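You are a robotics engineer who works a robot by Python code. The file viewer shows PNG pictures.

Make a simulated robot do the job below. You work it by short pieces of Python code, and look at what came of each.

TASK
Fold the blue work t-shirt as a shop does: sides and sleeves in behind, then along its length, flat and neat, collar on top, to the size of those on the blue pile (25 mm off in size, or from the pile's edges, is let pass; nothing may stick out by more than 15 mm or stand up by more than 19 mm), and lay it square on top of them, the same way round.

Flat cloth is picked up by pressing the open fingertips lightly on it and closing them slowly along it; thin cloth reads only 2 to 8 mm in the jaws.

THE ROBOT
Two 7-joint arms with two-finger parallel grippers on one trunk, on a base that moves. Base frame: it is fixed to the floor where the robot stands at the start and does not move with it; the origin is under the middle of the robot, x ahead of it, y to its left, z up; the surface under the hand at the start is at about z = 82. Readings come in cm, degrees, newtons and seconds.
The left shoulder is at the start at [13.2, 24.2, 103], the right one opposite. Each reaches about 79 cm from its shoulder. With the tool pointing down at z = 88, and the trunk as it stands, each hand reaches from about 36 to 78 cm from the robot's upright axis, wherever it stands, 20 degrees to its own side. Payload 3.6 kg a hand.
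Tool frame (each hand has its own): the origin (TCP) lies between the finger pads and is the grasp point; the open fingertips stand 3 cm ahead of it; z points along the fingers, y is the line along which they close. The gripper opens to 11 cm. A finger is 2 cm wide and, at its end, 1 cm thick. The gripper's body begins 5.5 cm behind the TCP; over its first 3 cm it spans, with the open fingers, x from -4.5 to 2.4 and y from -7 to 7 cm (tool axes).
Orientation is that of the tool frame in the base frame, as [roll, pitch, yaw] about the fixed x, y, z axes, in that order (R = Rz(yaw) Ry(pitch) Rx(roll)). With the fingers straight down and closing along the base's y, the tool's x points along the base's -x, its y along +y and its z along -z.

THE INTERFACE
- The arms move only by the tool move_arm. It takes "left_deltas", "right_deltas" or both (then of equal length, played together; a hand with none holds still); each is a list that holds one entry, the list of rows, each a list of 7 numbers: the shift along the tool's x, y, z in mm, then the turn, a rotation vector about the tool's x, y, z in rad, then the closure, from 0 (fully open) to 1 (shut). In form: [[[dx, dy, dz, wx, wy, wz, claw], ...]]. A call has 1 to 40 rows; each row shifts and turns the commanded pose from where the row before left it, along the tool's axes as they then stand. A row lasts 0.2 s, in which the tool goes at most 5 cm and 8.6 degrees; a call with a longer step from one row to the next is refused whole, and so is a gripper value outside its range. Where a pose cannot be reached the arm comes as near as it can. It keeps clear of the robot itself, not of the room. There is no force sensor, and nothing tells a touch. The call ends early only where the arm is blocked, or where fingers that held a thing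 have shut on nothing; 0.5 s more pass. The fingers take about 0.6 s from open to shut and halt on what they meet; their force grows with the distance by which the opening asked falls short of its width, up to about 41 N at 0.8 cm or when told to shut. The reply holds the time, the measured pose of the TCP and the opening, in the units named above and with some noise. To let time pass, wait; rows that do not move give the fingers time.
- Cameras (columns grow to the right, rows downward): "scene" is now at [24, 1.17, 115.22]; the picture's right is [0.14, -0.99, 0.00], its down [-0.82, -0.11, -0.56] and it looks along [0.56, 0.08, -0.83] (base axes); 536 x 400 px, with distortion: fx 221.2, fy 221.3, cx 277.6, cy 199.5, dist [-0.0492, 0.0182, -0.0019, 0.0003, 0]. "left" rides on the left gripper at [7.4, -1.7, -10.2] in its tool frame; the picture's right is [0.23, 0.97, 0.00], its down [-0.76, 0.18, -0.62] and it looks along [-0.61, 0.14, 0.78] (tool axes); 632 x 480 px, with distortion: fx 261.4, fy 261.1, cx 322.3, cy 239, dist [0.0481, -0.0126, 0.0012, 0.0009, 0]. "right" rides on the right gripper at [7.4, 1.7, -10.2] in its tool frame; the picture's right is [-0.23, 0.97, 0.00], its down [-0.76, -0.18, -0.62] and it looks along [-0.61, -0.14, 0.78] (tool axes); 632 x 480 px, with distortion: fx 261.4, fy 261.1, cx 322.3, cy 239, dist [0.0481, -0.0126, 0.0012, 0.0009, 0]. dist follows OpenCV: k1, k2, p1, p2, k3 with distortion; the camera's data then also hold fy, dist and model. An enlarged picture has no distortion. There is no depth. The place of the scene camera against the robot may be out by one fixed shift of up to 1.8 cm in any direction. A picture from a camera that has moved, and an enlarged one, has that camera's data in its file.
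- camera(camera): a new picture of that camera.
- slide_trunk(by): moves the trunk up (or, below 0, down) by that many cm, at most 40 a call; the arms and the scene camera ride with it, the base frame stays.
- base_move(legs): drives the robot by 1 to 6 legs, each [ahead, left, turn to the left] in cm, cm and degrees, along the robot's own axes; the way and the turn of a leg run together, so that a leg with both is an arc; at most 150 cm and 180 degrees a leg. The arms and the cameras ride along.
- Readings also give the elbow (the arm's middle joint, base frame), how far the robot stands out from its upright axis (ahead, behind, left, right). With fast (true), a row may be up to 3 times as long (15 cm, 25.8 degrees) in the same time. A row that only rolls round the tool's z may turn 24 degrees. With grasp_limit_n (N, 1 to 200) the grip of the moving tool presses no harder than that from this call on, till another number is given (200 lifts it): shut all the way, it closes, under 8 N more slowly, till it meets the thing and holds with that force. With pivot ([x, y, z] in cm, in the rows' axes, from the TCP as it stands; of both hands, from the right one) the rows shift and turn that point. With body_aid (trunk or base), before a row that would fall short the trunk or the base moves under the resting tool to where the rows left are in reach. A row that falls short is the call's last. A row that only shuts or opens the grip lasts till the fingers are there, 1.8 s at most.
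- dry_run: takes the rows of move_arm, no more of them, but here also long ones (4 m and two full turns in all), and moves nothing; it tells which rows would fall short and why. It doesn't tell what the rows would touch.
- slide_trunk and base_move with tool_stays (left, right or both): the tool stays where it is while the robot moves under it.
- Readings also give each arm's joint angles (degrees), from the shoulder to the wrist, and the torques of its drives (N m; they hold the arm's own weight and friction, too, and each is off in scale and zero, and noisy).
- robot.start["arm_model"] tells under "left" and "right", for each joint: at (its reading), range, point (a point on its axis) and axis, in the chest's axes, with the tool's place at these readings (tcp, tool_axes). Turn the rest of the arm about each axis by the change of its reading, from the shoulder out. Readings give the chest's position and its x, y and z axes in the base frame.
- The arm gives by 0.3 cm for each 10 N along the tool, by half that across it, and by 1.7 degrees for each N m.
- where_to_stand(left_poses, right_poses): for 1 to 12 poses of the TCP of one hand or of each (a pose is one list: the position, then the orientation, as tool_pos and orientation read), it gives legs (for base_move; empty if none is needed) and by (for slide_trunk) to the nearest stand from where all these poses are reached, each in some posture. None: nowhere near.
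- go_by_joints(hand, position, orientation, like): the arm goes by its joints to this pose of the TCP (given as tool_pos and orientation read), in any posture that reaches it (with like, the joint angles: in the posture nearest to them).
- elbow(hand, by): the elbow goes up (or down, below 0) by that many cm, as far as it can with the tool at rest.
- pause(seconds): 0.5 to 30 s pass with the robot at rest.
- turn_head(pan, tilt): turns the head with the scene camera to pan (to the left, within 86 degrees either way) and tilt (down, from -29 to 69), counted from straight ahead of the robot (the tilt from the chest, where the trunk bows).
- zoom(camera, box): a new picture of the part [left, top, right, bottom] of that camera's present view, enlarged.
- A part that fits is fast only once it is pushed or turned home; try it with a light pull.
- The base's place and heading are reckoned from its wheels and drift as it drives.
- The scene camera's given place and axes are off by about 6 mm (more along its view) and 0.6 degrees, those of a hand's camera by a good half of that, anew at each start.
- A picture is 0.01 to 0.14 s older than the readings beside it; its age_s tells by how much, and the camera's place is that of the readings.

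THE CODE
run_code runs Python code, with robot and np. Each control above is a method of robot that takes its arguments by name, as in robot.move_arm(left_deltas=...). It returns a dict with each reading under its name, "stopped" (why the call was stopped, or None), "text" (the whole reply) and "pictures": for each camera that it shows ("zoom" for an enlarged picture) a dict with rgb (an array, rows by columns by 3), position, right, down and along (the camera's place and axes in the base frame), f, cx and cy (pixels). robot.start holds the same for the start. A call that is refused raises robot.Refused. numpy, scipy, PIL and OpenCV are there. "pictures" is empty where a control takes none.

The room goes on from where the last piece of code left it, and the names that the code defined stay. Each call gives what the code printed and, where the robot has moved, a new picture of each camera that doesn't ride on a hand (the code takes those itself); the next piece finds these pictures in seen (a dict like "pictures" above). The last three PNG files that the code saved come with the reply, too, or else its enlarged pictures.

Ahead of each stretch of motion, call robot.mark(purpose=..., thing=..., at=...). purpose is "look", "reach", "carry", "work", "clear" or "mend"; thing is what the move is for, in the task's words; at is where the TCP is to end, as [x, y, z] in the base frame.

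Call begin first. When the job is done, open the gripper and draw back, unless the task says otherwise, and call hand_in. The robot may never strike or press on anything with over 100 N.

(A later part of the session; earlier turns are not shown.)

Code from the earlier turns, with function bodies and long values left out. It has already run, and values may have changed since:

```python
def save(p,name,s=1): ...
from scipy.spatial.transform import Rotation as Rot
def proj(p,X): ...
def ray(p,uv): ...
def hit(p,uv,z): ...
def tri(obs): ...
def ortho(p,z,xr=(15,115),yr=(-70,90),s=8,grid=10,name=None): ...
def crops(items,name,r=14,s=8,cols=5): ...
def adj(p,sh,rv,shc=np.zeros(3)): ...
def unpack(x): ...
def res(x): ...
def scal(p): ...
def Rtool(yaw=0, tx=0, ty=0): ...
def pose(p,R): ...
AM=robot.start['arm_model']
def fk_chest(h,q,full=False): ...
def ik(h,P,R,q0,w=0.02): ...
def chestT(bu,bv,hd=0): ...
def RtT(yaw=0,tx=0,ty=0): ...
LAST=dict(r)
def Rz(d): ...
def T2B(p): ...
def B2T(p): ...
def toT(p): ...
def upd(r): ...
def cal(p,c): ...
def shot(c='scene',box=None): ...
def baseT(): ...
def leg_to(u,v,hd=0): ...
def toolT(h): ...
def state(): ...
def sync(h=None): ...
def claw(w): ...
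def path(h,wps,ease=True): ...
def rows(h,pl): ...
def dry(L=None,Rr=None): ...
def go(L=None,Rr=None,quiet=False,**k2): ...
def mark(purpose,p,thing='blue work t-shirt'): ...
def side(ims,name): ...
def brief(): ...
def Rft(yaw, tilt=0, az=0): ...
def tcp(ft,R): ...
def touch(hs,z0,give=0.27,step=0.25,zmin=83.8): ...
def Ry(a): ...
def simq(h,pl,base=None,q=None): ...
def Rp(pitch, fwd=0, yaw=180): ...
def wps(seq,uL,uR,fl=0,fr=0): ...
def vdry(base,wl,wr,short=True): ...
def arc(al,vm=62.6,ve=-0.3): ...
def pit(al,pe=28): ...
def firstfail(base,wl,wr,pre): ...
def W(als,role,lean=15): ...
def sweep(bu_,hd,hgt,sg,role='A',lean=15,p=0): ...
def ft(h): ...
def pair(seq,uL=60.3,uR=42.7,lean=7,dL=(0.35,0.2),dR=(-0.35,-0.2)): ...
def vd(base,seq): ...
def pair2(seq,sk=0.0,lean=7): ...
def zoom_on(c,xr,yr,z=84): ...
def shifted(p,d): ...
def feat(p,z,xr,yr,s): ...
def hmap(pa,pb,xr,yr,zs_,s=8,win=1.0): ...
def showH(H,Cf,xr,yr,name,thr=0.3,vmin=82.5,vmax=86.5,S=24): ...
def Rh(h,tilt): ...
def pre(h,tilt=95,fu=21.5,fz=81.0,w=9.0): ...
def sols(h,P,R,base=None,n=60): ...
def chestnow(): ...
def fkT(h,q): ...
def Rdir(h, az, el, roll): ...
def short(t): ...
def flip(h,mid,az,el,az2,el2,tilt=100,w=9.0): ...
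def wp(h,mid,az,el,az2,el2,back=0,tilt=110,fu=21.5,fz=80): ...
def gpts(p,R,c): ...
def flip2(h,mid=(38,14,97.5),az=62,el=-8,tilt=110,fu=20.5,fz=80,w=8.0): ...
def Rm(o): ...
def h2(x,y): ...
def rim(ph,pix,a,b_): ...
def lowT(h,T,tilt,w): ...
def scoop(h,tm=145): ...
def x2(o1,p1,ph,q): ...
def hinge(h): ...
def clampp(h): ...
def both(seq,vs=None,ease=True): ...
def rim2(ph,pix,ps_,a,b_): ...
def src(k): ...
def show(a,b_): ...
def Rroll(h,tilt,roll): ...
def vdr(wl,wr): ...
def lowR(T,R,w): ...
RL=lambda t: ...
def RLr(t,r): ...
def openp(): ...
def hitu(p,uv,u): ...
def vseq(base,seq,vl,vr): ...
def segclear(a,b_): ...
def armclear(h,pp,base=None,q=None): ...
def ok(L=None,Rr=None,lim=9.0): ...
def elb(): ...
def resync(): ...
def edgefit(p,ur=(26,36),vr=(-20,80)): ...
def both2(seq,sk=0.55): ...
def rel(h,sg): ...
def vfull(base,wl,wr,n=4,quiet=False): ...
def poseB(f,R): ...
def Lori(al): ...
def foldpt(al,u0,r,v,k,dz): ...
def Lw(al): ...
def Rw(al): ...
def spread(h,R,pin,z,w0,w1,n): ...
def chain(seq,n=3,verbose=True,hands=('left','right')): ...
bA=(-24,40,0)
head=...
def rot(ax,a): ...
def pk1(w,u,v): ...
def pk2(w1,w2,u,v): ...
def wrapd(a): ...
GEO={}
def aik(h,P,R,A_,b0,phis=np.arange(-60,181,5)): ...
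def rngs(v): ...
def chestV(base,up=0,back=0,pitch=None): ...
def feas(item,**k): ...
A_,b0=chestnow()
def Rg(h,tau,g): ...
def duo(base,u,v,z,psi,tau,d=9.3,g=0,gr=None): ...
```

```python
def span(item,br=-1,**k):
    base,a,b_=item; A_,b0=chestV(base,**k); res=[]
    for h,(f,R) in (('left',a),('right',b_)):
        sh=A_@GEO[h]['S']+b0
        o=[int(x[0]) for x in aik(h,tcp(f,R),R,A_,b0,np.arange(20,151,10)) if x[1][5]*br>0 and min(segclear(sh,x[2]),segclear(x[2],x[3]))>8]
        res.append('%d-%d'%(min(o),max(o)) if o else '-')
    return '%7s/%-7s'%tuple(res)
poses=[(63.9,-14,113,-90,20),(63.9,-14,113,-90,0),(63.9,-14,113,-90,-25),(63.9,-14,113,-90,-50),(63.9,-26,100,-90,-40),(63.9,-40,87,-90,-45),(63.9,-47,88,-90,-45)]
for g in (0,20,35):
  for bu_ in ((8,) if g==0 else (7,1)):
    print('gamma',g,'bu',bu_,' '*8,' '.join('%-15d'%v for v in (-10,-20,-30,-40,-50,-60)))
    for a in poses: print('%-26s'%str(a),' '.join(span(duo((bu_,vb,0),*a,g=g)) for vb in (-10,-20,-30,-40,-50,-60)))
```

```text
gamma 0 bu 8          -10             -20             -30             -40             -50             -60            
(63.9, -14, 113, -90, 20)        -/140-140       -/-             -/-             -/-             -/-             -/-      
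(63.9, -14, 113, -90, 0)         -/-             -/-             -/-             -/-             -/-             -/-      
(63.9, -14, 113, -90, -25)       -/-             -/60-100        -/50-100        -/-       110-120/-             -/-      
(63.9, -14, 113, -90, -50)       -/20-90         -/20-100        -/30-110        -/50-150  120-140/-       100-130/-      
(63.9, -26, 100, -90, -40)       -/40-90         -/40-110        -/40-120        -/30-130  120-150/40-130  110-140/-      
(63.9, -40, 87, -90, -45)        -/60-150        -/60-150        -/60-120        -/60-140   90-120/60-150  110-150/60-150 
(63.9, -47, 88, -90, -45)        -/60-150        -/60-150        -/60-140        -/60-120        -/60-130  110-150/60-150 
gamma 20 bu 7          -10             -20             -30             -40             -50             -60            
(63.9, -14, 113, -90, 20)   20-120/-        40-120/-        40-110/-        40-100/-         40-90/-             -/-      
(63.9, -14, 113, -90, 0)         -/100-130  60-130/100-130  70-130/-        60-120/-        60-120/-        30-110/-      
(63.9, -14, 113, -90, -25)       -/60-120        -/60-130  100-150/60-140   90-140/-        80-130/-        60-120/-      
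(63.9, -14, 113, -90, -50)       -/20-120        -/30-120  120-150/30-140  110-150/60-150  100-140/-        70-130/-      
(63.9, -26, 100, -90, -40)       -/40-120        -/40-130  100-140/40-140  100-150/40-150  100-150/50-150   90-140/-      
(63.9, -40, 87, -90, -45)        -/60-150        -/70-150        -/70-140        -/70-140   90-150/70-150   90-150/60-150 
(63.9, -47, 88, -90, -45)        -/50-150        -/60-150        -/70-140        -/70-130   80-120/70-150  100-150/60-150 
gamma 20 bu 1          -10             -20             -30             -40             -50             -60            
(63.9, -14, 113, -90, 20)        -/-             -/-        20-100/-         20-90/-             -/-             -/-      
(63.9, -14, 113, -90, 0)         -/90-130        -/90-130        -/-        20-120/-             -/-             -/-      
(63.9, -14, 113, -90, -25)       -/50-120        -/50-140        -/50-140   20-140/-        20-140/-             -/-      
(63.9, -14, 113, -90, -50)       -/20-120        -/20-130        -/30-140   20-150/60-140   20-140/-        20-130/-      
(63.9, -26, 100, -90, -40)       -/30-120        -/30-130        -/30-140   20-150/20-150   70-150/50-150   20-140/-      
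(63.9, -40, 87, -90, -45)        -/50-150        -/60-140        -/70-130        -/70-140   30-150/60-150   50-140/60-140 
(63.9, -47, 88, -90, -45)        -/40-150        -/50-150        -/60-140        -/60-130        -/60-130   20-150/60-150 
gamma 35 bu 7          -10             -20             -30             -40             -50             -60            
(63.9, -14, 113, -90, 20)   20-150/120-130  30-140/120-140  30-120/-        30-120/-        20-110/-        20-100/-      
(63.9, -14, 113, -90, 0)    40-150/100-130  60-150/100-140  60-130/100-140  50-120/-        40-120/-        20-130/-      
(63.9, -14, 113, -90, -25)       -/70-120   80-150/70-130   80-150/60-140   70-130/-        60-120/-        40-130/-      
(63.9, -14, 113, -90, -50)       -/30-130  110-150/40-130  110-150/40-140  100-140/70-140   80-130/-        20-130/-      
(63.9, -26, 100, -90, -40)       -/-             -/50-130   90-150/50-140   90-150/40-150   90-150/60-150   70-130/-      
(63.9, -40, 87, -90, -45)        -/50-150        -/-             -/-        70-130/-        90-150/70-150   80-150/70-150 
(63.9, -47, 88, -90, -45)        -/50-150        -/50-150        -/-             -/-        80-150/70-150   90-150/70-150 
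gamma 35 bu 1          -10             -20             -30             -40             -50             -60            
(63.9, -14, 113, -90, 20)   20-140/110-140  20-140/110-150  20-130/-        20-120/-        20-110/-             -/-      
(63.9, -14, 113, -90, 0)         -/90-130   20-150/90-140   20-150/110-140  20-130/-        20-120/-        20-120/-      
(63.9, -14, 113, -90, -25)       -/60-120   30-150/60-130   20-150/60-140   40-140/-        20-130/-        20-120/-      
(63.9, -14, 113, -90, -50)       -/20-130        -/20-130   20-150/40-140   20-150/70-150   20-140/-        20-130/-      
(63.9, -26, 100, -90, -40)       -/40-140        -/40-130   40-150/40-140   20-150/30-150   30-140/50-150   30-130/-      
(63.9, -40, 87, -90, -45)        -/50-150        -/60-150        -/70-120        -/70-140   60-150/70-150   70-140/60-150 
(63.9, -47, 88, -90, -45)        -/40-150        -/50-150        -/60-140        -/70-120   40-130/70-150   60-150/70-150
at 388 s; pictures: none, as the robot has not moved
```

```python
def hemduo(base,v,z,p,fl,fr,uf=73.0,un=53.0): return (base,([uf,v,z],Rp(p,fl,180)),([un,v,z],Rp(p,fr,180)))
def span2(item):
    return span(item)+'['+span(item,1).replace(' ','')+']'
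for fl,fr in ((0,5),(12,15),(20,25)):
  for hd in (0,-15):
    print('lean',fl,fr,'heading',hd,' offsets (base v - hand v): -10,0,10,20,30')
    for v,z,p in [(14,82.3,0),(20,96,0),(40,108,0),(50,108,20),(62,97,35),(76,84,45)]:
        print('%-16s'%str((v,z,p)),' '.join('%-33s'%span2(hemduo((8,v+o,hd),v,z,p,fl,fr)) for o in (-10,0,10,20,30)))
```

```text
lean 0 5 heading 0  offsets (base v - hand v): -10,0,10,20,30
(14, 82.3, 0)     40-140/70-150 [40-140/70-150]     20-130/70-150 [20-150/70-150]          -/80-150 [-/80-150]               -/70-130 [-/70-130]               -/60-140 [-/70-140]        
(20, 96, 0)       70-120/70-140 [70-150/80-150]     40-110/80-140 [40-150/80-150]          -/80-130 [-/80-130]               -/80-130 [-/70-130]               -/80-130 [-/70-130]        
(40, 108, 0)      90-150/-      [90-150/90-150]          -/-      [-/90-140]               -/-      [-/90-120]               -/-      [-/80-120]               -/-      [-/80-130]        
(50, 108, 20)     50-140/-      [60-140/-]               -/-      [-/120-150]              -/-      [-/120-130]              -/-      [-/110-120]              -/-      [-/110-130]       
(62, 97, 35)      20-100/-      [40-140/-]          20-100/-      [30-140/120-150]    20-150/-      [30-150/120-150]         -/130-140[-/110-140]              -/120-130[-/110-130]       
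(76, 84, 45)      20-100/-      [20-130/-]          20-140/-      [20-140/120-120]    20-140/120-150[20-140/110-150]    30-140/110-150[30-140/110-150]         -/110-140[-/110-140]       
lean 0 5 heading -15  offsets (base v - hand v): -10,0,10,20,30
(14, 82.3, 0)     60-130/-      [70-130/-]          50-140/70-150 [70-140/70-150]     40-140/60-150 [40-140/70-150]          -/60-150 [-/70-150]               -/60-130 [-/70-130]        
(20, 96, 0)       70-130/-      [70-130/-]          70-120/70-140 [70-140/80-150]     60-120/70-140 [70-150/70-150]          -/80-140 [-/70-140]               -/70-130 [-/70-130]        
(40, 108, 0)           -/-      [90-130/-]               -/-      [90-140/90-150]          -/-      [-/90-140]               -/-      [-/90-130]               -/-      [-/80-120]        
(50, 108, 20)          -/-      [60-120/-]           60-90/-      [60-140/-]          50-150/-      [60-150/120-150]         -/-      [-/110-140]              -/-      [-/110-130]       
(62, 97, 35)      30-100/-      [40-140/-]          30-110/-      [40-130/-]          20-110/-      [40-140/120-150]    20-110/120-150[40-150/110-150]         -/110-150[-/110-150]       
(76, 84, 45)      20-110/-      [20-150/-]          20-110/-      [20-130/-]          20-120/120-120[20-130/110-120]    20-120/110-150[20-140/110-150]    20-110/110-150[20-140/110-150]  
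lean 12 15 heading 0  offsets (base v - hand v): -10,0,10,20,30
(14, 82.3, 0)     40-140/70-150 [40-140/80-150]     20-150/80-150 [20-150/80-150]     50-130/80-150 [70-130/80-150]          -/70-130 [-/70-130]               -/70-140 [-/70-140]        
(20, 96, 0)       60-140/80-150 [70-150/80-150]     50-140/80-140 [70-150/80-140]          -/80-130 [-/80-130]               -/70-130 [-/70-130]               -/70-140 [-/70-140]        
(40, 108, 0)      70-120/90-130 [80-150/90-140]     50-120/100-130[50-150/90-130]          -/100-120[-/90-120]               -/100-120[-/80-130]               -/100-120[-/70-130]        
(50, 108, 20)     40-110/-      [50-140/120-130]    30-120/-      [30-150/120-140]    50-110/-      [50-150/110-130]         -/-      [-/110-120]              -/110-130[-/100-130]       
(62, 97, 35)      20-120/-      [30-130/-]          20-120/-      [40-140/120-150]    20-130/130-150[40-150/120-150]    50-120/120-140[50-150/110-140]         -/110-130[-/110-130]       
(76, 84, 45)      20-110/-      [20-130/-]          20-120/120-120[20-140/120-120]    20-120/110-150[20-150/110-150]    20-150/110-150[20-150/110-150]         -/110-140[-/120-140]       
lean 12 15 heading -15  offsets (base v - hand v): -10,0,10,20,30
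(14, 82.3, 0)     60-130/-      [70-130/-]          50-140/70-150 [70-140/80-150]     40-150/70-150 [40-150/80-150]     20-150/60-150 [20-150/70-150]          -/60-130 [-/70-130]        
(20, 96, 0)       70-130/-      [70-130/-]          70-140/70-150 [80-140/80-150]     60-140/70-150 [80-150/80-150]     40-130/70-140 [40-150/70-140]          -/70-120 [-/70-120]        
(40, 108, 0)      80-120/-      [80-130/-]          80-120/90-130 [80-150/90-140]     70-120/90-130 [80-150/80-140]          -/90-130 [-/80-130]               -/80-120 [-/80-120]        
(50, 108, 20)     50-110/-      [50-120/-]          50-120/-      [60-130/110-150]    40-120/-      [60-150/110-140]    20-120/120-130[20-150/110-130]         -/100-120[-/100-120]       
(62, 97, 35)      30-120/-      [30-140/-]          20-130/-      [40-130/-]          20-130/120-150[40-140/120-150]    20-140/110-150[40-150/110-150]    20-130/110-140[40-150/110-140]  
(76, 84, 45)      20-150/-      [20-150/-]          20-120/-      [20-140/-]          20-130/110-120[30-130/120-120]    20-130/110-150[30-140/120-150]    20-130/110-150[30-150/120-150]  
lean 20 25 heading 0  offsets (base v - hand v): -10,0,10,20,30
(14, 82.3, 0)     50-140/80-150 [70-140/90-150]     40-150/80-150 [40-150/90-150]     40-140/80-150 [70-140/90-150]          -/-      [-/-]                    -/-      [-/-]             
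(20, 96, 0)       50-150/80-150 [50-150/90-150]     50-150/80-140 [50-150/90-140]     60-140/80-130 [80-140/80-130]          -/70-130 [-/70-130]               -/60-130 [-/60-130]        
(40, 108, 0)      70-140/90-140 [80-150/90-140]     60-140/90-130 [80-150/90-130]          -/90-120 [-/90-120]               -/90-130 [-/80-130]               -/80-130 [-/70-130]        
(50, 108, 20)     40-130/-      [50-140/120-150]    30-130/130-140[30-150/120-140]    30-130/130-130[60-150/110-130]         -/120-120[-/110-120]              -/100-130[-/90-130]        
(62, 97, 35)      20-130/-      [40-130/-]          20-130/130-150[40-150/120-150]    20-140/120-150[40-150/120-150]    40-140/110-140[50-150/110-140]         -/100-130[-/110-130]       
(76, 84, 45)      20-120/-      [20-130/-]          20-130/120-120[30-140/120-120]    20-150/120-150[30-150/120-150]    20-140/110-150[30-150/120-150]         -/-      [-/-]             
lean 20 25 heading -15  offsets (base v - hand v): -10,0,10,20,30
(14, 82.3, 0)     60-130/-      [80-130/-]          60-140/70-150 [80-140/90-150]     50-150/60-150 [80-150/90-150]     20-150/70-150 [20-150/80-150]          -/70-130 [-/70-130]        
(20, 96, 0)       60-130/-      [70-130/-]          70-140/80-150 [80-140/90-150]     60-150/70-140 [80-150/80-140]     30-150/70-130 [30-150/80-130]          -/60-130 [-/70-130]        
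(40, 108, 0)      70-120/-      [80-120/-]          80-140/90-140 [80-140/90-140]     70-140/80-130 [80-150/80-130]          -/80-120 [-/80-120]               -/70-130 [-/70-130]        
(50, 108, 20)     50-130/-      [50-130/-]          50-130/110-140[60-130/110-140]    40-140/110-140[60-150/110-140]    20-140/100-130[20-150/100-130]         -/90-120 [-/90-120]        
(62, 97, 35)      30-130/-      [40-140/-]          30-130/-      [40-130/-]          20-140/110-150[50-140/120-150]    20-150/110-150[50-150/110-150]    20-150/100-140[50-150/110-140]  
(76, 84, 45)      20-150/-      [20-150/-]          20-140/-      [30-140/-]          20-130/110-120[40-130/120-120]    20-140/110-150[40-140/120-150]    20-150/110-150[40-150/120-150]
at 388 s; pictures: none, as the robot has not moved
```

```python
def hemduo2(base,v,z,p,ff,fn,uf=73.0,un=53.0): return (base,([un,v,z],Rp(p,fn,180)),([uf,v,z],Rp(p,ff,180)))
offs=(-30,-20,-10,0,10,20)
for ff,fn in ((5,5),(15,15)):
  for hd in (0,15):
    print('lean far/near',ff,fn,'heading',hd,' offsets (base v - hand v):',offs)
    for v,z,p in [(14,82.3,0),(25,96,0),(25,96,15),(42,110,15),(42,110,30),(42,110,45),(60,97,45),(76,84,45)]:
        print('%-16s'%str((v,z,p)),' '.join('%-16s'%span(hemduo2((8,v+o,hd),v,z,p,ff,fn)) for o in offs))
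```

```text
lean far/near 5 5 heading 0  offsets (base v - hand v): (-30, -20, -10, 0, 10, 20)
(14, 82.3, 0)     60-140/-         60-130/-         70-150/-         60-150/20-140    60-150/40-140         -/40-140  
(25, 96, 0)       80-130/-         80-130/-         80-130/-         80-140/50-130    70-140/60-130         -/60-130  
(25, 96, 15)      70-120/-         60-130/-         60-130/-         60-140/70-130    60-140/80-140    70-140/80-140  
(42, 110, 15)          -/-              -/-              -/-         80-100/-         70-110/-         90-110/-       
(42, 110, 30)    130-130/-              -/-          60-90/-         50-110/-         50-120/-         60-130/-       
(42, 110, 45)    120-130/-        130-130/-          30-90/-         30-110/-         30-120/-         40-130/-       
(60, 97, 45)       60-70/-         40-100/-         40-110/-         40-130/-         30-150/120-140   30-140/120-150 
(76, 84, 45)      50-150/-         30-150/-         20-140/-         20-140/-         20-150/90-150    20-150/100-140 
lean far/near 5 5 heading 15  offsets (base v - hand v): (-30, -20, -10, 0, 10, 20)
(14, 82.3, 0)     60-130/-         60-150/30-130    60-150/60-150    60-150/70-140         -/70-130         -/50-140  
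(25, 96, 0)       70-130/-         80-140/-         70-140/60-130    70-140/70-140         -/70-130         -/70-130  
(25, 96, 15)      60-120/-         60-130/-         60-140/80-120    50-140/90-140    70-140/90-140         -/90-130  
(42, 110, 15)          -/-              -/-          80-90/-         70-110/-        100-110/-              -/-       
(42, 110, 30)          -/-              -/-         50-100/-         40-110/-         60-120/-              -/-       
(42, 110, 45)    120-130/-          40-70/-          30-90/-         20-110/-         40-150/-         90-120/-       
(60, 97, 45)       40-80/-         40-100/-         40-140/-         30-150/-         30-150/130-150   70-130/120-140 
(76, 84, 45)      40-110/-         30-110/-         20-140/-         20-150/110-140   20-150/110-140   50-120/110-130 
lean far/near 15 15 heading 0  offsets (base v - hand v): (-30, -20, -10, 0, 10, 20)
(14, 82.3, 0)     70-140/-         70-130/-         70-150/50-140    70-150/60-150    60-150/70-140         -/50-130  
(25, 96, 0)       70-140/-         70-130/-         80-130/80-120    80-140/50-150    80-150/60-150         -/60-140  
(25, 96, 15)      50-130/-         60-130/-         60-130/-         60-140/70-150    60-150/80-150    70-150/70-140  
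(42, 110, 15)          -/-         90-100/-         80-120/-         70-130/-         70-140/90-130    90-140/90-140  
(42, 110, 30)          -/-          60-90/-         50-110/-         50-120/-         50-130/110-140   60-140/100-150 
(42, 110, 45)    120-130/-         30-130/-         30-110/-         30-120/-         30-130/130-150   40-140/120-150 
(60, 97, 45)      50-140/-         50-110/-         40-120/-         40-130/-         40-150/110-150   30-150/110-150 
(76, 84, 45)      50-150/-         30-150/-         20-140/-         20-140/-         20-150/90-150    20-150/90-150  
lean far/near 15 15 heading 15  offsets (base v - hand v): (-30, -20, -10, 0, 10, 20)
(14, 82.3, 0)     60-130/-         60-150/40-150    60-150/70-150    60-150/70-140         -/70-130         -/70-140  
(25, 96, 0)       70-130/-         70-140/30-140    70-150/60-150    70-150/70-140         -/70-130         -/60-140  
(25, 96, 15)      50-130/-         50-130/-         60-140/80-150    50-150/90-150    70-150/80-140         -/80-130  
(42, 110, 15)     70-100/-         70-110/-         70-120/-         70-130/100-130   90-130/100-140        -/90-120  
(42, 110, 30)      60-80/-         50-100/-         40-120/-         50-130/-         60-140/120-150        -/110-130 
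(42, 110, 45)     40-130/-          30-90/-         20-110/-         20-120/-         50-130/140-150   80-140/120-140 
(60, 97, 45)      40-100/-         40-110/-         40-120/-         40-130/120-150   30-140/120-150   70-150/110-130 
(76, 84, 45)      40-140/-         20-120/-         20-140/-         20-150/110-150   20-150/110-140   40-120/100-130
at 388 s; pictures: none, as the robot has not moved
```

```python
def span3(item):
    base,a,b_=item; A_,b0=chestV(base); res=[]
    for h,(f,R) in (('left',a),('right',b_)):
        sh=A_@GEO[h]['S']+b0
        o=[int(x[0]) for x in aik(h,tcp(f,R),R,A_,b0,np.arange(-10,151,10)) if x[1][5]<0 and min(segclear(sh,x[2]),segclear(x[2],x[3]))>8]
        res.append('%d~%d'%(min(o),max(o)) if o else '-')
    return '%7s/%-7s'%tuple(res)
bases=[(-28,0,0),(-28,-10,0),(-28,-20,0),(-22,-25,20),(-26,-20,20),(-20,-32,35),(-16,-28,35)]
print(' '*24,' '.join('%-15s'%str(k).replace(' ','') for k in bases))
for a in [(22,0,84,0,95),(26,0,74,0,135),(30,0,78,0,140),(29.8,0,82.5,0,90),(36,0,96,0,70),(44,0,112,0,50),(44,0,114,-25,25),(44,0,114,-45,0),(44,0,114,-70,-25),(44,0,114,-90,-45)]:
    print('%-24s'%str(a),' '.join(span3(duo(bs,*a,g=35)) for bs in bases))
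print('turning, base (0,0,0): hand centre x,y')
cs=[(50,10),(56,10),(62,10),(56,18),(62,18),(56,0),(62,0)]
print(' '*12,' '.join('%-15s'%str(k) for k in cs))
for ps_,ta in [(0,50),(-25,35),(-25,15),(-45,20),(-45,0),(-45,-20),(-70,0),(-70,-25),(-70,-45),(-90,-45)]:
    print('%-12s'%str((ps_,ta)),' '.join(span3(duo((0,0,0),x,y,114,ps_,ta,g=35)) for x,y in cs))
```

```text
(-28,0,0)       (-28,-10,0)     (-28,-20,0)     (-22,-25,20)    (-26,-20,20)    (-20,-32,35)    (-16,-28,35)   
(22, 0, 84, 0, 95)        -10~30/-10~120  -10~40/-10~120  -10~60/-10~140  -10~80/-10~90   -10~70/-10~110 -10~130/-10~40   -10~90/-10~30 
(26, 0, 74, 0, 135)       -10~40/-10~130  -10~50/20~120   -10~70/10~120   -10~80/0~110    -10~80/10~120  -10~110/-10~60   -10~80/-10~50 
(30, 0, 78, 0, 140)       -10~40/-10~130  -10~60/30~130   -10~70/20~120   -10~80/10~90    -10~90/20~130  -10~120/0~60     -10~90/0~50   
(29.8, 0, 82.5, 0, 90)   -10~140/-10~130  -10~60/-10~130  -10~80/-10~140 -10~130/-10~130 -10~140/-10~120 -10~130/-10~100 -10~130/-10~30 
(36, 0, 96, 0, 70)        10~150/-10~130   0~150/-10~140 -10~130/0~150     0~150/-10~150  10~150/-10~130   0~150/-10~140  10~150/-      
(44, 0, 112, 0, 50)       30~150/-10~130   0~150/-10~140 -10~140/20~150   10~150/-10~130  30~150/-10~130  40~150/20~120   40~150/40~130 
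(44, 0, 114, -25, 25)          -/20~130  -10~150/10~140  -10~140/40~140        -/50~130        -/40~130        -/60~120        -/70~120 
(44, 0, 114, -45, 0)           -/30~120        -/10~130        -/60~130        -/50~140        -/50~130        -/60~120        -/70~110 
(44, 0, 114, -70, -25)         -/20~120        -/10~130        -/50~130        -/40~140        -/40~130        -/50~130        -/60~120 
(44, 0, 114, -90, -45)         -/0~130         -/20~150        -/50~150        -/20~140        -/10~130        -/40~130        -/90~120 
turning, base (0,0,0): hand centre x,y
             (50, 10)        (56, 10)        (62, 10)        (56, 18)        (62, 18)        (56, 0)         (62, 0)        
(0, 50)      130~130/40~120  120~130/20~120  110~140/0~130   110~120/20~130  100~130/20~140  130~140/20~130  120~150/10~120 
(-25, 35)    100~120/80~130   90~120/60~130   80~130/50~130   80~120/60~140   70~120/40~140  100~140/60~130   80~150/50~120 
(-25, 15)    120~130/60~120  110~130/50~130   90~150/40~130  100~120/50~140   90~140/30~140  110~150/50~120  100~150/40~120 
(-45, 20)     90~120/90~130   80~130/80~130   60~140/70~130   70~120/80~140   60~130/60~140   90~140/70~120   60~150/60~120 
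(-45, 0)     110~130/70~120  100~150/60~130   80~150/50~130  100~130/60~140   80~150/40~140  110~150/50~120        -/50~120 
(-45, -20)         -/40~120        -/40~120        -/30~110  120~150/30~130  -10~150/20~120        -/40~100        -/30~100 
(-70, 0)      90~130/90~130   80~140/80~130    0~150/70~140   70~130/80~140   50~140/70~150   80~150/80~120   40~150/70~120 
(-70, -25)   120~140/60~130  110~150/50~130   20~150/40~130  100~150/50~140  -10~150/40~140        -/50~120        -/40~120 
(-70, -45)   140~150/40~120  130~150/30~120        -/10~130  120~150/30~130    0~150/20~140        -/20~120        -/20~120 
(-90, -45)   120~150/90~130  110~150/50~130   30~150/30~130  100~150/50~140   10~150/50~140        -/50~130        -/30~120
at 388 s; pictures: none, as the robot has not moved
```

```python
G=35
bA=(-27,-12,0)
seq=[duo(bA,36,0,96,0,45,12,g=G),duo(bA,22,0,84,0,95,g=G),duo(bA,27,0,74,0,135,g=G),duo(bA,30,0,78,0,140,g=G),duo(bA,29.8,0,82.5,0,90,g=G),duo(bA,33,0,96,0,72,g=G),duo(bA,40,0,112,0,50,g=G)]
bB=(2,-34,0)
seq+=[duo(bB,66,-20,115,-25,28,g=G),duo(bB,65,-19,115,-45,5,g=G),duo(bB,64,-17,115,-70,-20,g=G),duo(bB,63.9,-13,113,-90,-42,g=G),duo(bB,63.9,-25,101,-90,-46,g=G)]
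bC=(2,-54,0)
seq+=[duo(bC,63.9,-25,101,-90,-46,g=G),duo(bC,63.9,-40,87,-90,-52,g=G),duo(bC,59.5,-46,88,-90,-52,g=G)]
print(chain(seq))
print(chain(seq,hands=('left',)),chain(seq,hands=('right',)))
for it in seq: print(span3(it),'lowest %.1f'%min(gpts(tcp(*it[1]),it[1][1],1)[:,2].min(),gpts(tcp(*it[2]),it[2][1],1)[:,2].min()))
```

```text
left hand would fall short: row 2.. (row 2: joint 3, 6 at its end (1 is at the shoulder); short by 4.2 cm and 10.0 degrees) | right hand would fall short: row 10 (row 10: the arm would meet the other arm; short by 0.7 cm and 4.0 degrees)
left hand would fall short: row 2.. (row 2: joint 3, 6 at its end (1 is at the shoulder); short by 4.2 cm and 10.0 degrees) right hand would fall short: row 13.. (row 13: the arm would meet the other arm; short by 9.1 cm and 0.0 degrees)
  0~150/-10~140 lowest 94.1
 -10~40/-10~120 lowest 75.7
 -10~50/20~120  lowest 58.5
 -10~60/20~130  lowest 62.1
 -10~60/-10~130 lowest 75.5
-10~150/-10~150 lowest 90.7
  0~150/0~150   lowest 109.5
 70~140/40~140  lowest 114.0
 70~150/50~140  lowest 114.3
-10~150/40~140  lowest 114.1
  0~150/60~150  lowest 111.6
 20~150/40~140  lowest 99.0
 40~140/70~140  lowest 99.0
 70~150/70~150  lowest 84.2
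 90~150/70~150  lowest 85.2
at 388 s; pictures: scene
```

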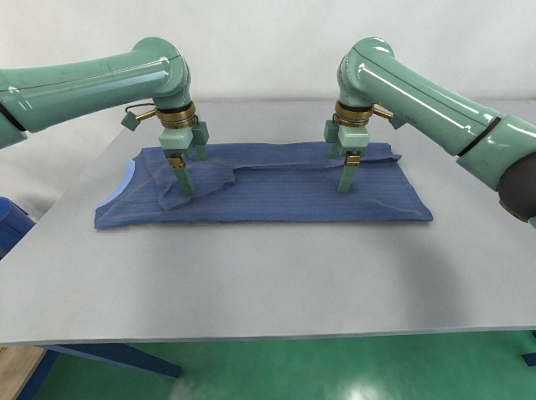

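```python
print('carry',chain([seq[0]]+seq[5:]))
for bA in ((-22,-25,20),(-24,-28,20),(-20,-32,35),(-22,-34,30)):
    sc=[duo(bA,36,0,96,0,45,12,g=G),duo(bA,22,0,84,0,95,g=G),duo(bA,27,0,74,0,135,g=G),duo(bA,30,0,78,0,140,g=G),duo(bA,29.8,0,82.5,0,90,g=G),duo(bA,33,0,96,0,72,g=G),duo(bA,40,0,112,0,50,g=G)]
    print(bA,chain(sc+seq[7:]))
```

```text
carry left hand would fall short: row 7 (row 7: the arm would meet the other arm; short by 2.1 cm and 25.0 degrees) | right hand would fall short: row 6.. (row 6: the arm would meet the other arm; short by 1.2 cm and 7.0 degrees)
(-22, -25, 20) left hand would fall short: row 10 (row 10: the arm would meet the other arm; short by 0.2 cm and 4.0 degrees) | right hand would fall short: row 10 (row 10: the arm would meet the other arm; short by 0.7 cm and 4.0 degrees)
(-24, -28, 20) left hand would fall short: row 10 (row 10: the arm would meet the other arm; short by 0.2 cm and 4.0 degrees) | right hand would fall short: row 10 (row 10: the arm would meet the other arm; short by 0.7 cm and 4.0 degrees)
(-20, -32, 35) left hand would fall short: row 11 (row 11: the arm would meet the other arm; short by 2.1 cm and 25.0 degrees) | right hand would fall short: row 2.. (row 2: joint 4 at its end (1 is at the shoulder); short by 15.5 cm and 38.0 degrees)
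(-22, -34, 30) left hand would fall short: row 11 (row 11: the arm would meet the other arm; short by 2.1 cm and 25.0 degrees) | right hand would fall short: row 10.. (row 10: the arm would meet the other arm; short by 1.0 cm and 6.0 degrees)
at 388 s; pictures: scene
```

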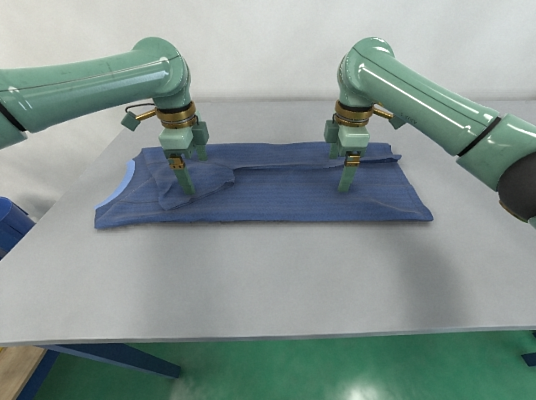

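```python
def segd(a,b_,c,d):
    t=np.linspace(0,1,25)[:,None]; return np.linalg.norm((a+t*(b_-a))[:,None]-(c+t*(d-c))[None],axis=-1).min()
def gap(item,phl,phr):
    base,a,b_=item; A_,b0=chestV(base); o={}
    for h,(f,R),ph in (('left',a,phl),('right',b_,phr)):
        k=[x for x in aik(h,tcp(f,R),R,A_,b0,[ph]) if x[1][5]<0]
        if not k: return '   -    '
        o[h]=(k[0][2],k[0][3],f-8.5*R[:,2],gpts(tcp(f,R),R,1))
    El,Wl,Fl,gl=o['left']; Er,Wr,Fr,gr=o['right']
    d1=min(segd(El,Wl,Wr,Fr),segd(El,Wl,Er,Wr),segd(Wl,Fl,Wr,Fr),segd(Wl,Fl,Er,Wr)); d2=min(segd(El,Wl,p,p) for p in gr)
    return '%4.1f/%4.1f'%(d1,d2)
for gl,gr in ((35,35),(20,35),(25,40)):
  print('gammas',gl,gr,' left swivel 40,60,80,100,120,140')
  for bs,a in [((5,-34,0),(66,-20,115,-45,5)),((5,-34,0),(64,-17,115,-70,-20)),((5,-34,0),(63.9,-13,113,-90,-42)),((5,-34,0),(63.9,-25,101,-90,-46)),((5,-54,0),(63.9,-25,101,-90,-46)),((5,-54,0),(63.9,-40,87,-90,-52))]:
    it=duo(bs,*a,g=gl,gr=gr); print('%-40s'%str((bs,a)).replace(' ',''),' '.join(gap(it,ph,110) for ph in (40,60,80,100,120,140)),span3(it))
```

```text
gammas 35 35  left swivel 40,60,80,100,120,140
((5,-34,0),(66,-20,115,-45,5))              -        -     14.5/ 8.3 14.8/ 8.7 14.8/ 9.0 14.7/ 9.0  80~150/50~140 
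((5,-34,0),(64,-17,115,-70,-20))            -        -        -     10.1/ 2.3 10.4/ 2.3 10.2/ 3.0  90~150/50~140 
((5,-34,0),(63.9,-13,113,-90,-42))          -        -        -      6.2/ 2.4  7.1/ 1.8  7.4/ 2.9   0~150/60~140 
((5,-34,0),(63.9,-25,101,-90,-46))          -        -        -      9.3/ 1.8 10.3/ 2.1 10.7/ 3.8  90~150/40~140 
((5,-54,0),(63.9,-25,101,-90,-46))          -        -      6.0/ 3.0  8.2/ 0.6  9.7/ 3.6 10.6/ 2.4  80~140/80~140 
((5,-54,0),(63.9,-40,87,-90,-52))           -        -        -        -        -        -      80~150/70~150 
gammas 20 35  left swivel 40,60,80,100,120,140
((5,-34,0),(66,-20,115,-45,5))              -        -     17.9/10.6 18.2/10.9 18.3/11.0    -      80~130/50~140 
((5,-34,0),(64,-17,115,-70,-20))            -        -        -        -        -        -           -/50~140 
((5,-34,0),(63.9,-13,113,-90,-42))          -        -        -      4.8/ 2.6  5.7/ 1.0  6.0/ 2.7 100~150/60~140 
((5,-34,0),(63.9,-25,101,-90,-46))          -        -        -      8.9/ 1.1  9.9/ 1.7 10.3/ 3.2 100~150/40~140 
((5,-54,0),(63.9,-25,101,-90,-46))          -        -        -      9.0/ 0.8 10.9/ 4.0 11.8/ 3.5  90~140/80~140 
((5,-54,0),(63.9,-40,87,-90,-52))           -        -        -        -        -        -      90~150/70~150 
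gammas 25 40  left swivel 40,60,80,100,120,140
((5,-34,0),(66,-20,115,-45,5))              -        -     17.8/10.9 18.1/11.3 18.3/11.3 18.1/11.1  80~140/50~130 
((5,-34,0),(64,-17,115,-70,-20))            -        -        -      9.8/ 2.3  9.9/ 1.7  9.8/ 1.6  90~140/50~140 
((5,-34,0),(63.9,-13,113,-90,-42))          -        -        -      6.0/ 2.4  7.0/ 1.5  7.3/ 2.7 100~150/60~140 
((5,-34,0),(63.9,-25,101,-90,-46))          -        -        -      9.8/ 2.3 11.0/ 2.6 11.6/ 3.9 100~150/50~120 
((5,-54,0),(63.9,-25,101,-90,-46))          -        -        -      9.3/ 1.0 11.3/ 4.2 12.4/ 4.2  90~140/80~140 
((5,-54,0),(63.9,-40,87,-90,-52))           -        -        -        -        -        -      90~150/70~150
at 388 s; pictures: none, as the robot has not moved
```

```python
import time as _t
def cfgs(h,f,R,base,phis=(60,80,100,120,140)):
    A_,b0=chestV(base); sh=A_@GEO[h]['S']+b0; out=[]
    for x in aik(h,tcp(f,R),R,A_,b0,phis):
        if x[1][5]<0 and min(segclear(sh,x[2]),segclear(x[2],x[3]))>9: out.append((x[0],x[2],x[3],f-8.5*R[:,2],gpts(tcp(f,R),R,1)))
    return out
tt=np.linspace(0,1,14)[:,None]
def gap2(l,r):
    al=np.vstack([l[1]+tt*(l[2]-l[1]),l[2]+tt*(l[3]-l[2])]); ar=np.vstack([r[1]+tt*(r[2]-r[1]),r[2]+tt*(r[3]-r[2])])
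    D=lambda a,b_:np.linalg.norm(a[:,None]-b_[None],axis=-1).min()
    return min(D(al,ar)-9.5,D(al,r[4])-4.7,D(ar,l[4])-4.7,D(l[4],r[4]))
def best(c,psi,gl,gr,bases,tls,trs,d=10.3):
    Z=Rz(psi); res=[]
    for bs in bases:
        Ls={t:cfgs('left',np.array(c)+Z@[0,d,0],Z@Rg('left',t,gl),bs) for t in tls}; Rs={t:cfgs('right',np.array(c)+Z@[0,-d,0],Z@Rg('right',t,gr),bs) for t in trs}
        for tl,ll in Ls.items():
            for tr,rr_ in Rs.items():
                if len(ll)>=2 and len(rr_)>=2: res.append((round(max(gap2(l,rr_[len(rr_)//2]) for l in ll),1),bs,tl,tr,[k[0] for k in ll],[k[0] for k in rr_]))
    return sorted(res,key=lambda k:-k[0])
t0=_t.time()
for gl,gr in ((20,35),(30,30),(10,25)):
    for c in ((63.9,-13,113),(63.9,-40,87)):
        bases=[(bu_,c[1]+o,hd) for bu_ in (2,8) for o in (-20,-10,0,10) for hd in (0,-20)]
        r=best(c,-90,gl,gr,bases,(10,-10,-25),(-10,-35,-60))
        print(gl,gr,c)
        for tl in (10,-10,-25):
            for k in [k for k in r if k[2]==tl][:2]: print('    ',k)
print(_t.time()-t0)
```

```text
20 35 (63.9, -13, 113)
     (np.float64(12.7), (8, -23, -20), 10, -60, [80, 80, 100, 100, 120], [60, 80, 100, 120, 140])
     (np.float64(12.7), (8, -13, -20), 10, -60, [80, 100, 120], [60, 80, 100, 120])
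     (np.float64(9.8), (8, -13, -20), -10, -60, [100, 120], [60, 80, 100, 120])
     (np.float64(9.0), (8, -23, -20), -10, -60, [100, 100, 120], [60, 80, 100, 120, 140])
     (np.float64(6.3), (8, -13, -20), -25, -60, [120, 140], [60, 80, 100, 120])
     (np.float64(4.5), (8, -33, -20), -25, -60, [100, 100, 120], [100, 120, 140])
20 35 (63.9, -40, 87)
     (np.float64(12.7), (2, -60, 0), 10, -60, [60, 80, 100, 120], [80, 120, 140])
     (np.float64(12.7), (2, -50, 0), 10, -60, [60, 80, 100, 120, 140], [80, 120, 140])
     (np.float64(12.1), (2, -40, -20), -10, -60, [60, 80, 100, 120, 140], [80, 100, 120, 140])
     (np.float64(12.1), (8, -50, -20), -10, -60, [80, 100, 100, 120, 120], [80, 120, 140])
     (np.float64(11.3), (8, -40, -20), -25, -60, [100, 120, 140], [80, 100, 120, 140])
     (np.float64(11.0), (8, -50, -20), -25, -60, [100, 100, 120, 120], [80, 120, 140])
30 30 (63.9, -13, 113)
     (np.float64(9.6), (2, -23, -20), 10, -60, [60, 60, 80, 80, 100, 100, 120], [60, 80, 100, 120, 140])
     (np.float64(9.6), (2, -13, -20), 10, -60, [60, 80, 100, 120], [60, 80, 100, 120])
     (np.float64(7.2), (8, -13, -20), -10, -60, [100, 120], [60, 80, 100, 120])
     (np.float64(7.1), (8, -3, -20), -10, -60, [100, 120, 140], [60, 80, 100, 100, 120])
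     (np.float64(4.4), (8, -13, -20), -25, -60, [120, 140], [60, 80, 100, 120])
     (np.float64(4.2), (8, -23, -20), -25, -60, [100, 100, 120], [60, 80, 100, 120, 140])
30 30 (63.9, -40, 87)
     (np.float64(9.6), (2, -60, 0), 10, -60, [60, 80, 100, 100, 120], [80, 120, 140])
     (np.float64(9.6), (2, -60, -20), 10, -60, [80, 100, 100, 120, 140], [80, 100])
     (np.float64(8.0), (2, -60, -20), -10, -60, [80, 100, 100, 120, 140], [80, 100])
     (np.float64(8.0), (2, -50, -20), -10, -60, [80, 100, 100, 120, 120], [80, 100, 140])
     (np.float64(7.7), (8, -40, -20), -25, -10, [100, 120, 140], [60, 80, 100, 120, 140])
     (np.float64(7.4), (8, -40, -20), -25, -35, [100, 120, 140], [80, 100, 120, 140])
10 25 (63.9, -13, 113)
     (np.float64(13.7), (8, -13, -20), 10, -60, [80, 100], [60, 80, 100, 120])
     (np.float64(13.7), (8, -3, -20), 10, -60, [80, 100], [60, 80, 100, 100])
     (np.float64(3.0), (2, -33, -20), -10, -60, [100, 100], [100, 120, 140])
     (np.float64(3.3), (8, -33, -20), -25, -60, [120, 120], [100, 120, 140])
10 25 (63.9, -40, 87)
     (np.float64(13.7), (2, -60, -20), 10, -60, [60, 80, 100, 100, 120, 140], [60, 80, 100])
     (np.float64(13.7), (2, -50, 0), 10, -60, [60, 80, 100, 120], [80, 100, 120, 140])
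     (np.float64(13.3), (8, -60, -20), -10, -60, [80, 100, 100, 120, 140], [80, 100])
     (np.float64(13.3), (8, -50, -20), -10, -60, [80, 100, 100, 120, 120], [80, 100, 140])
     (np.float64(12.4), (8, -40, -20), -25, -60, [100, 120, 140], [80, 100, 120, 140])
     (np.float64(12.3), (8, -60, -20), -25, -60, [80, 100, 100, 120, 120, 140], [80, 100])
2.223862409591675
at 388 s; pictures: none, as the robot has not moved
```

```python
import inspect
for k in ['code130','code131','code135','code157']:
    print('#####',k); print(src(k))
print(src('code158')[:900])
s=shot(); save(s,'s.png',2); ortho(s,83,xr=(25,100),yr=(-50,95),s=9,grid=5,name='o0.png')
state(); elb()
```

```text
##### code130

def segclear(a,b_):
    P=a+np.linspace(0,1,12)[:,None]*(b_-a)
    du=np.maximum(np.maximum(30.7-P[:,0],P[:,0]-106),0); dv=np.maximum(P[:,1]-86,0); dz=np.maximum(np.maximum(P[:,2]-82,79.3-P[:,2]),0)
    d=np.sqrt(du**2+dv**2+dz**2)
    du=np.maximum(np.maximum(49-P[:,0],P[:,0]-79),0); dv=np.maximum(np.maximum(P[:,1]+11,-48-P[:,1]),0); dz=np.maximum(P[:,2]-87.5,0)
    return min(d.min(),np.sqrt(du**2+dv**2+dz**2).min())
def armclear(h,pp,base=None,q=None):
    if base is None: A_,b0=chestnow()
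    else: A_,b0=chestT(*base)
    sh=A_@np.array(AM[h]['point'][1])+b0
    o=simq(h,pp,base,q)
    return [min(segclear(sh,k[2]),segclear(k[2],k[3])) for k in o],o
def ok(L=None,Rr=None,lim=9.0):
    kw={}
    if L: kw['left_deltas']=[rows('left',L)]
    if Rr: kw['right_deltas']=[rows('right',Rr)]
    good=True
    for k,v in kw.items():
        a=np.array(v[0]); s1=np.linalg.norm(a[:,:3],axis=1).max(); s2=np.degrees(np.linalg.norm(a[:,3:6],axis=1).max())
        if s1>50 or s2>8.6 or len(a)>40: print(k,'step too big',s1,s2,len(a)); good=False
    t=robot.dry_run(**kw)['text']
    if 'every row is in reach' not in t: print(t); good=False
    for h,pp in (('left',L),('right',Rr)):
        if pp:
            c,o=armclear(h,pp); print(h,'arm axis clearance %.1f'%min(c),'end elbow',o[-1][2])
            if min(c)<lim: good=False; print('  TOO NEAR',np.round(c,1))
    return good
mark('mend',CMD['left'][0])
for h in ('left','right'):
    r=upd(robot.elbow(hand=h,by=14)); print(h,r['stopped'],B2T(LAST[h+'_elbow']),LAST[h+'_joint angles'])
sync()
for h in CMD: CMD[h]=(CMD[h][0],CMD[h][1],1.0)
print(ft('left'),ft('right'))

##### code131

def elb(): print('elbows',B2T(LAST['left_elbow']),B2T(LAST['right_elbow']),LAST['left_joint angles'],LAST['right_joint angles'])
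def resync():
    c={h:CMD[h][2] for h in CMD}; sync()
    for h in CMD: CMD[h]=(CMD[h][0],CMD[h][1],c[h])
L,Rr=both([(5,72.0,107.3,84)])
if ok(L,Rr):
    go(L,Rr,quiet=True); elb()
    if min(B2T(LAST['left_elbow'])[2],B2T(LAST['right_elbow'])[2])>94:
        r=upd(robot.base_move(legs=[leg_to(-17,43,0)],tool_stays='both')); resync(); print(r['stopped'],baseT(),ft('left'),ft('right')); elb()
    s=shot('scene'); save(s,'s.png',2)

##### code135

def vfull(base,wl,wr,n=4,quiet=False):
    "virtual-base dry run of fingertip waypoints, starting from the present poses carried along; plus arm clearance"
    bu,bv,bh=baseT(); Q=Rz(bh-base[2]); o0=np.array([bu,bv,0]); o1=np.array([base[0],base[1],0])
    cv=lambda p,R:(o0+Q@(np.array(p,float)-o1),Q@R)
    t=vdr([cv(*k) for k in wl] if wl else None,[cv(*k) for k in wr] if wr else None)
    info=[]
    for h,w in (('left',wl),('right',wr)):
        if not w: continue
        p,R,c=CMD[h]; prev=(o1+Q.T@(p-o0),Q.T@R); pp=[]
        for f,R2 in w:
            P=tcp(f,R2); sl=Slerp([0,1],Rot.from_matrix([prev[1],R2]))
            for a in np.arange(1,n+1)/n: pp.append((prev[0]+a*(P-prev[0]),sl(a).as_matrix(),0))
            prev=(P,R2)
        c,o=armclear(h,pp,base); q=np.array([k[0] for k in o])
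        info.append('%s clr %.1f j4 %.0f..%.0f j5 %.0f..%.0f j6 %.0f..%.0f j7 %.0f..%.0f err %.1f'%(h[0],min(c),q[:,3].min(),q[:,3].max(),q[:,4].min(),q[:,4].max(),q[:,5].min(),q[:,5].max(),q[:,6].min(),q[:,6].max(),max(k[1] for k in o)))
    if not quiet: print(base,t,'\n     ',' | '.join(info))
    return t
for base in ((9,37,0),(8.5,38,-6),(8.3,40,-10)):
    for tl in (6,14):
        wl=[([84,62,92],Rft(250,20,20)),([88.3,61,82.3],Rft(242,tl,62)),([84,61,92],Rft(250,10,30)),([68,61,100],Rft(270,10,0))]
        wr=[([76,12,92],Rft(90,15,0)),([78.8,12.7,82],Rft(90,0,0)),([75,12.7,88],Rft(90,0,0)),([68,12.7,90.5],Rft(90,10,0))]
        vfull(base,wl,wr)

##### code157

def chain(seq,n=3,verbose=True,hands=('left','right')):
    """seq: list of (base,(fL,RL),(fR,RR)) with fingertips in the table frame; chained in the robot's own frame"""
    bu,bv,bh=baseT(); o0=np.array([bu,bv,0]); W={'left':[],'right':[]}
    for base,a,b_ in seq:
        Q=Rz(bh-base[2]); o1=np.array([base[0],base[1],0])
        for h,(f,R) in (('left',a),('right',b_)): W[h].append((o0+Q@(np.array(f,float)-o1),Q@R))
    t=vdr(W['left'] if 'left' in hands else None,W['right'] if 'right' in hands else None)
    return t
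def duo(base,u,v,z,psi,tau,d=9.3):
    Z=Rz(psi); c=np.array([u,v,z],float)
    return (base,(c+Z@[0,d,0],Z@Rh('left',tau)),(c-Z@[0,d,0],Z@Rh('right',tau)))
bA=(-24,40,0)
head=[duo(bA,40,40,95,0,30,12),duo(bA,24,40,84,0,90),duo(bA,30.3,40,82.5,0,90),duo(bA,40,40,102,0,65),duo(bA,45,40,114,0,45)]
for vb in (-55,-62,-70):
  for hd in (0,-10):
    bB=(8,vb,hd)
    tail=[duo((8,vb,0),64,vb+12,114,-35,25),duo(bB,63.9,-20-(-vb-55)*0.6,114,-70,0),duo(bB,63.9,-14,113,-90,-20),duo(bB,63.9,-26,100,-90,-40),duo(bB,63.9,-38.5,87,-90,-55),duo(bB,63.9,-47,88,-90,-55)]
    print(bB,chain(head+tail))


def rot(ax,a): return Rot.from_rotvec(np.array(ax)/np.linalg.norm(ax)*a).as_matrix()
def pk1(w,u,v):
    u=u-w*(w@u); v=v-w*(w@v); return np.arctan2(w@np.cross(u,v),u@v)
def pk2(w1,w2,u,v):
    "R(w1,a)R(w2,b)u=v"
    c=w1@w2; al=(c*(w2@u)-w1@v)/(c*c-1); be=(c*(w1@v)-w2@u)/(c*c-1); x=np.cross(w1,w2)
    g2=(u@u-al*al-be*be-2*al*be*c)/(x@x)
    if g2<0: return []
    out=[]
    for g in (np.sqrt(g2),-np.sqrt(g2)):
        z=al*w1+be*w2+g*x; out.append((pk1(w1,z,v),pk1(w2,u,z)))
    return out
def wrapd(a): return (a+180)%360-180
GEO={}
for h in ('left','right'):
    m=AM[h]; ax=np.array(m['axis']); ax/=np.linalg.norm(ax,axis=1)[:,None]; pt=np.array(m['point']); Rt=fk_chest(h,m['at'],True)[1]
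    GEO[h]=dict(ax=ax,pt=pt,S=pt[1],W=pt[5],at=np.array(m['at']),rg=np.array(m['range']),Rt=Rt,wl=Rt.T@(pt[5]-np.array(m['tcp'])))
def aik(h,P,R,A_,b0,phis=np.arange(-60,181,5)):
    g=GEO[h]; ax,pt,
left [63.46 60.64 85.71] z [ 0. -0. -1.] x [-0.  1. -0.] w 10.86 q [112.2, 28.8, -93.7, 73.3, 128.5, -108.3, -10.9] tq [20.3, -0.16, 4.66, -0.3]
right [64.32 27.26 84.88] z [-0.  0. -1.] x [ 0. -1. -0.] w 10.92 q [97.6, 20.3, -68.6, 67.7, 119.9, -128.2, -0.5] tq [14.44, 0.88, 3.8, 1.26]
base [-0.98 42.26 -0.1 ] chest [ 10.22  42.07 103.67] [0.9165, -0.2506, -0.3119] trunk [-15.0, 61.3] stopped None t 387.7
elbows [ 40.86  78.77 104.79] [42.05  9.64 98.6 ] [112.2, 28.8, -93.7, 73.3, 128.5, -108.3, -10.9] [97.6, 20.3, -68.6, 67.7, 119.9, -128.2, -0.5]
at 388 s; pictures: s.png, o0.png
```

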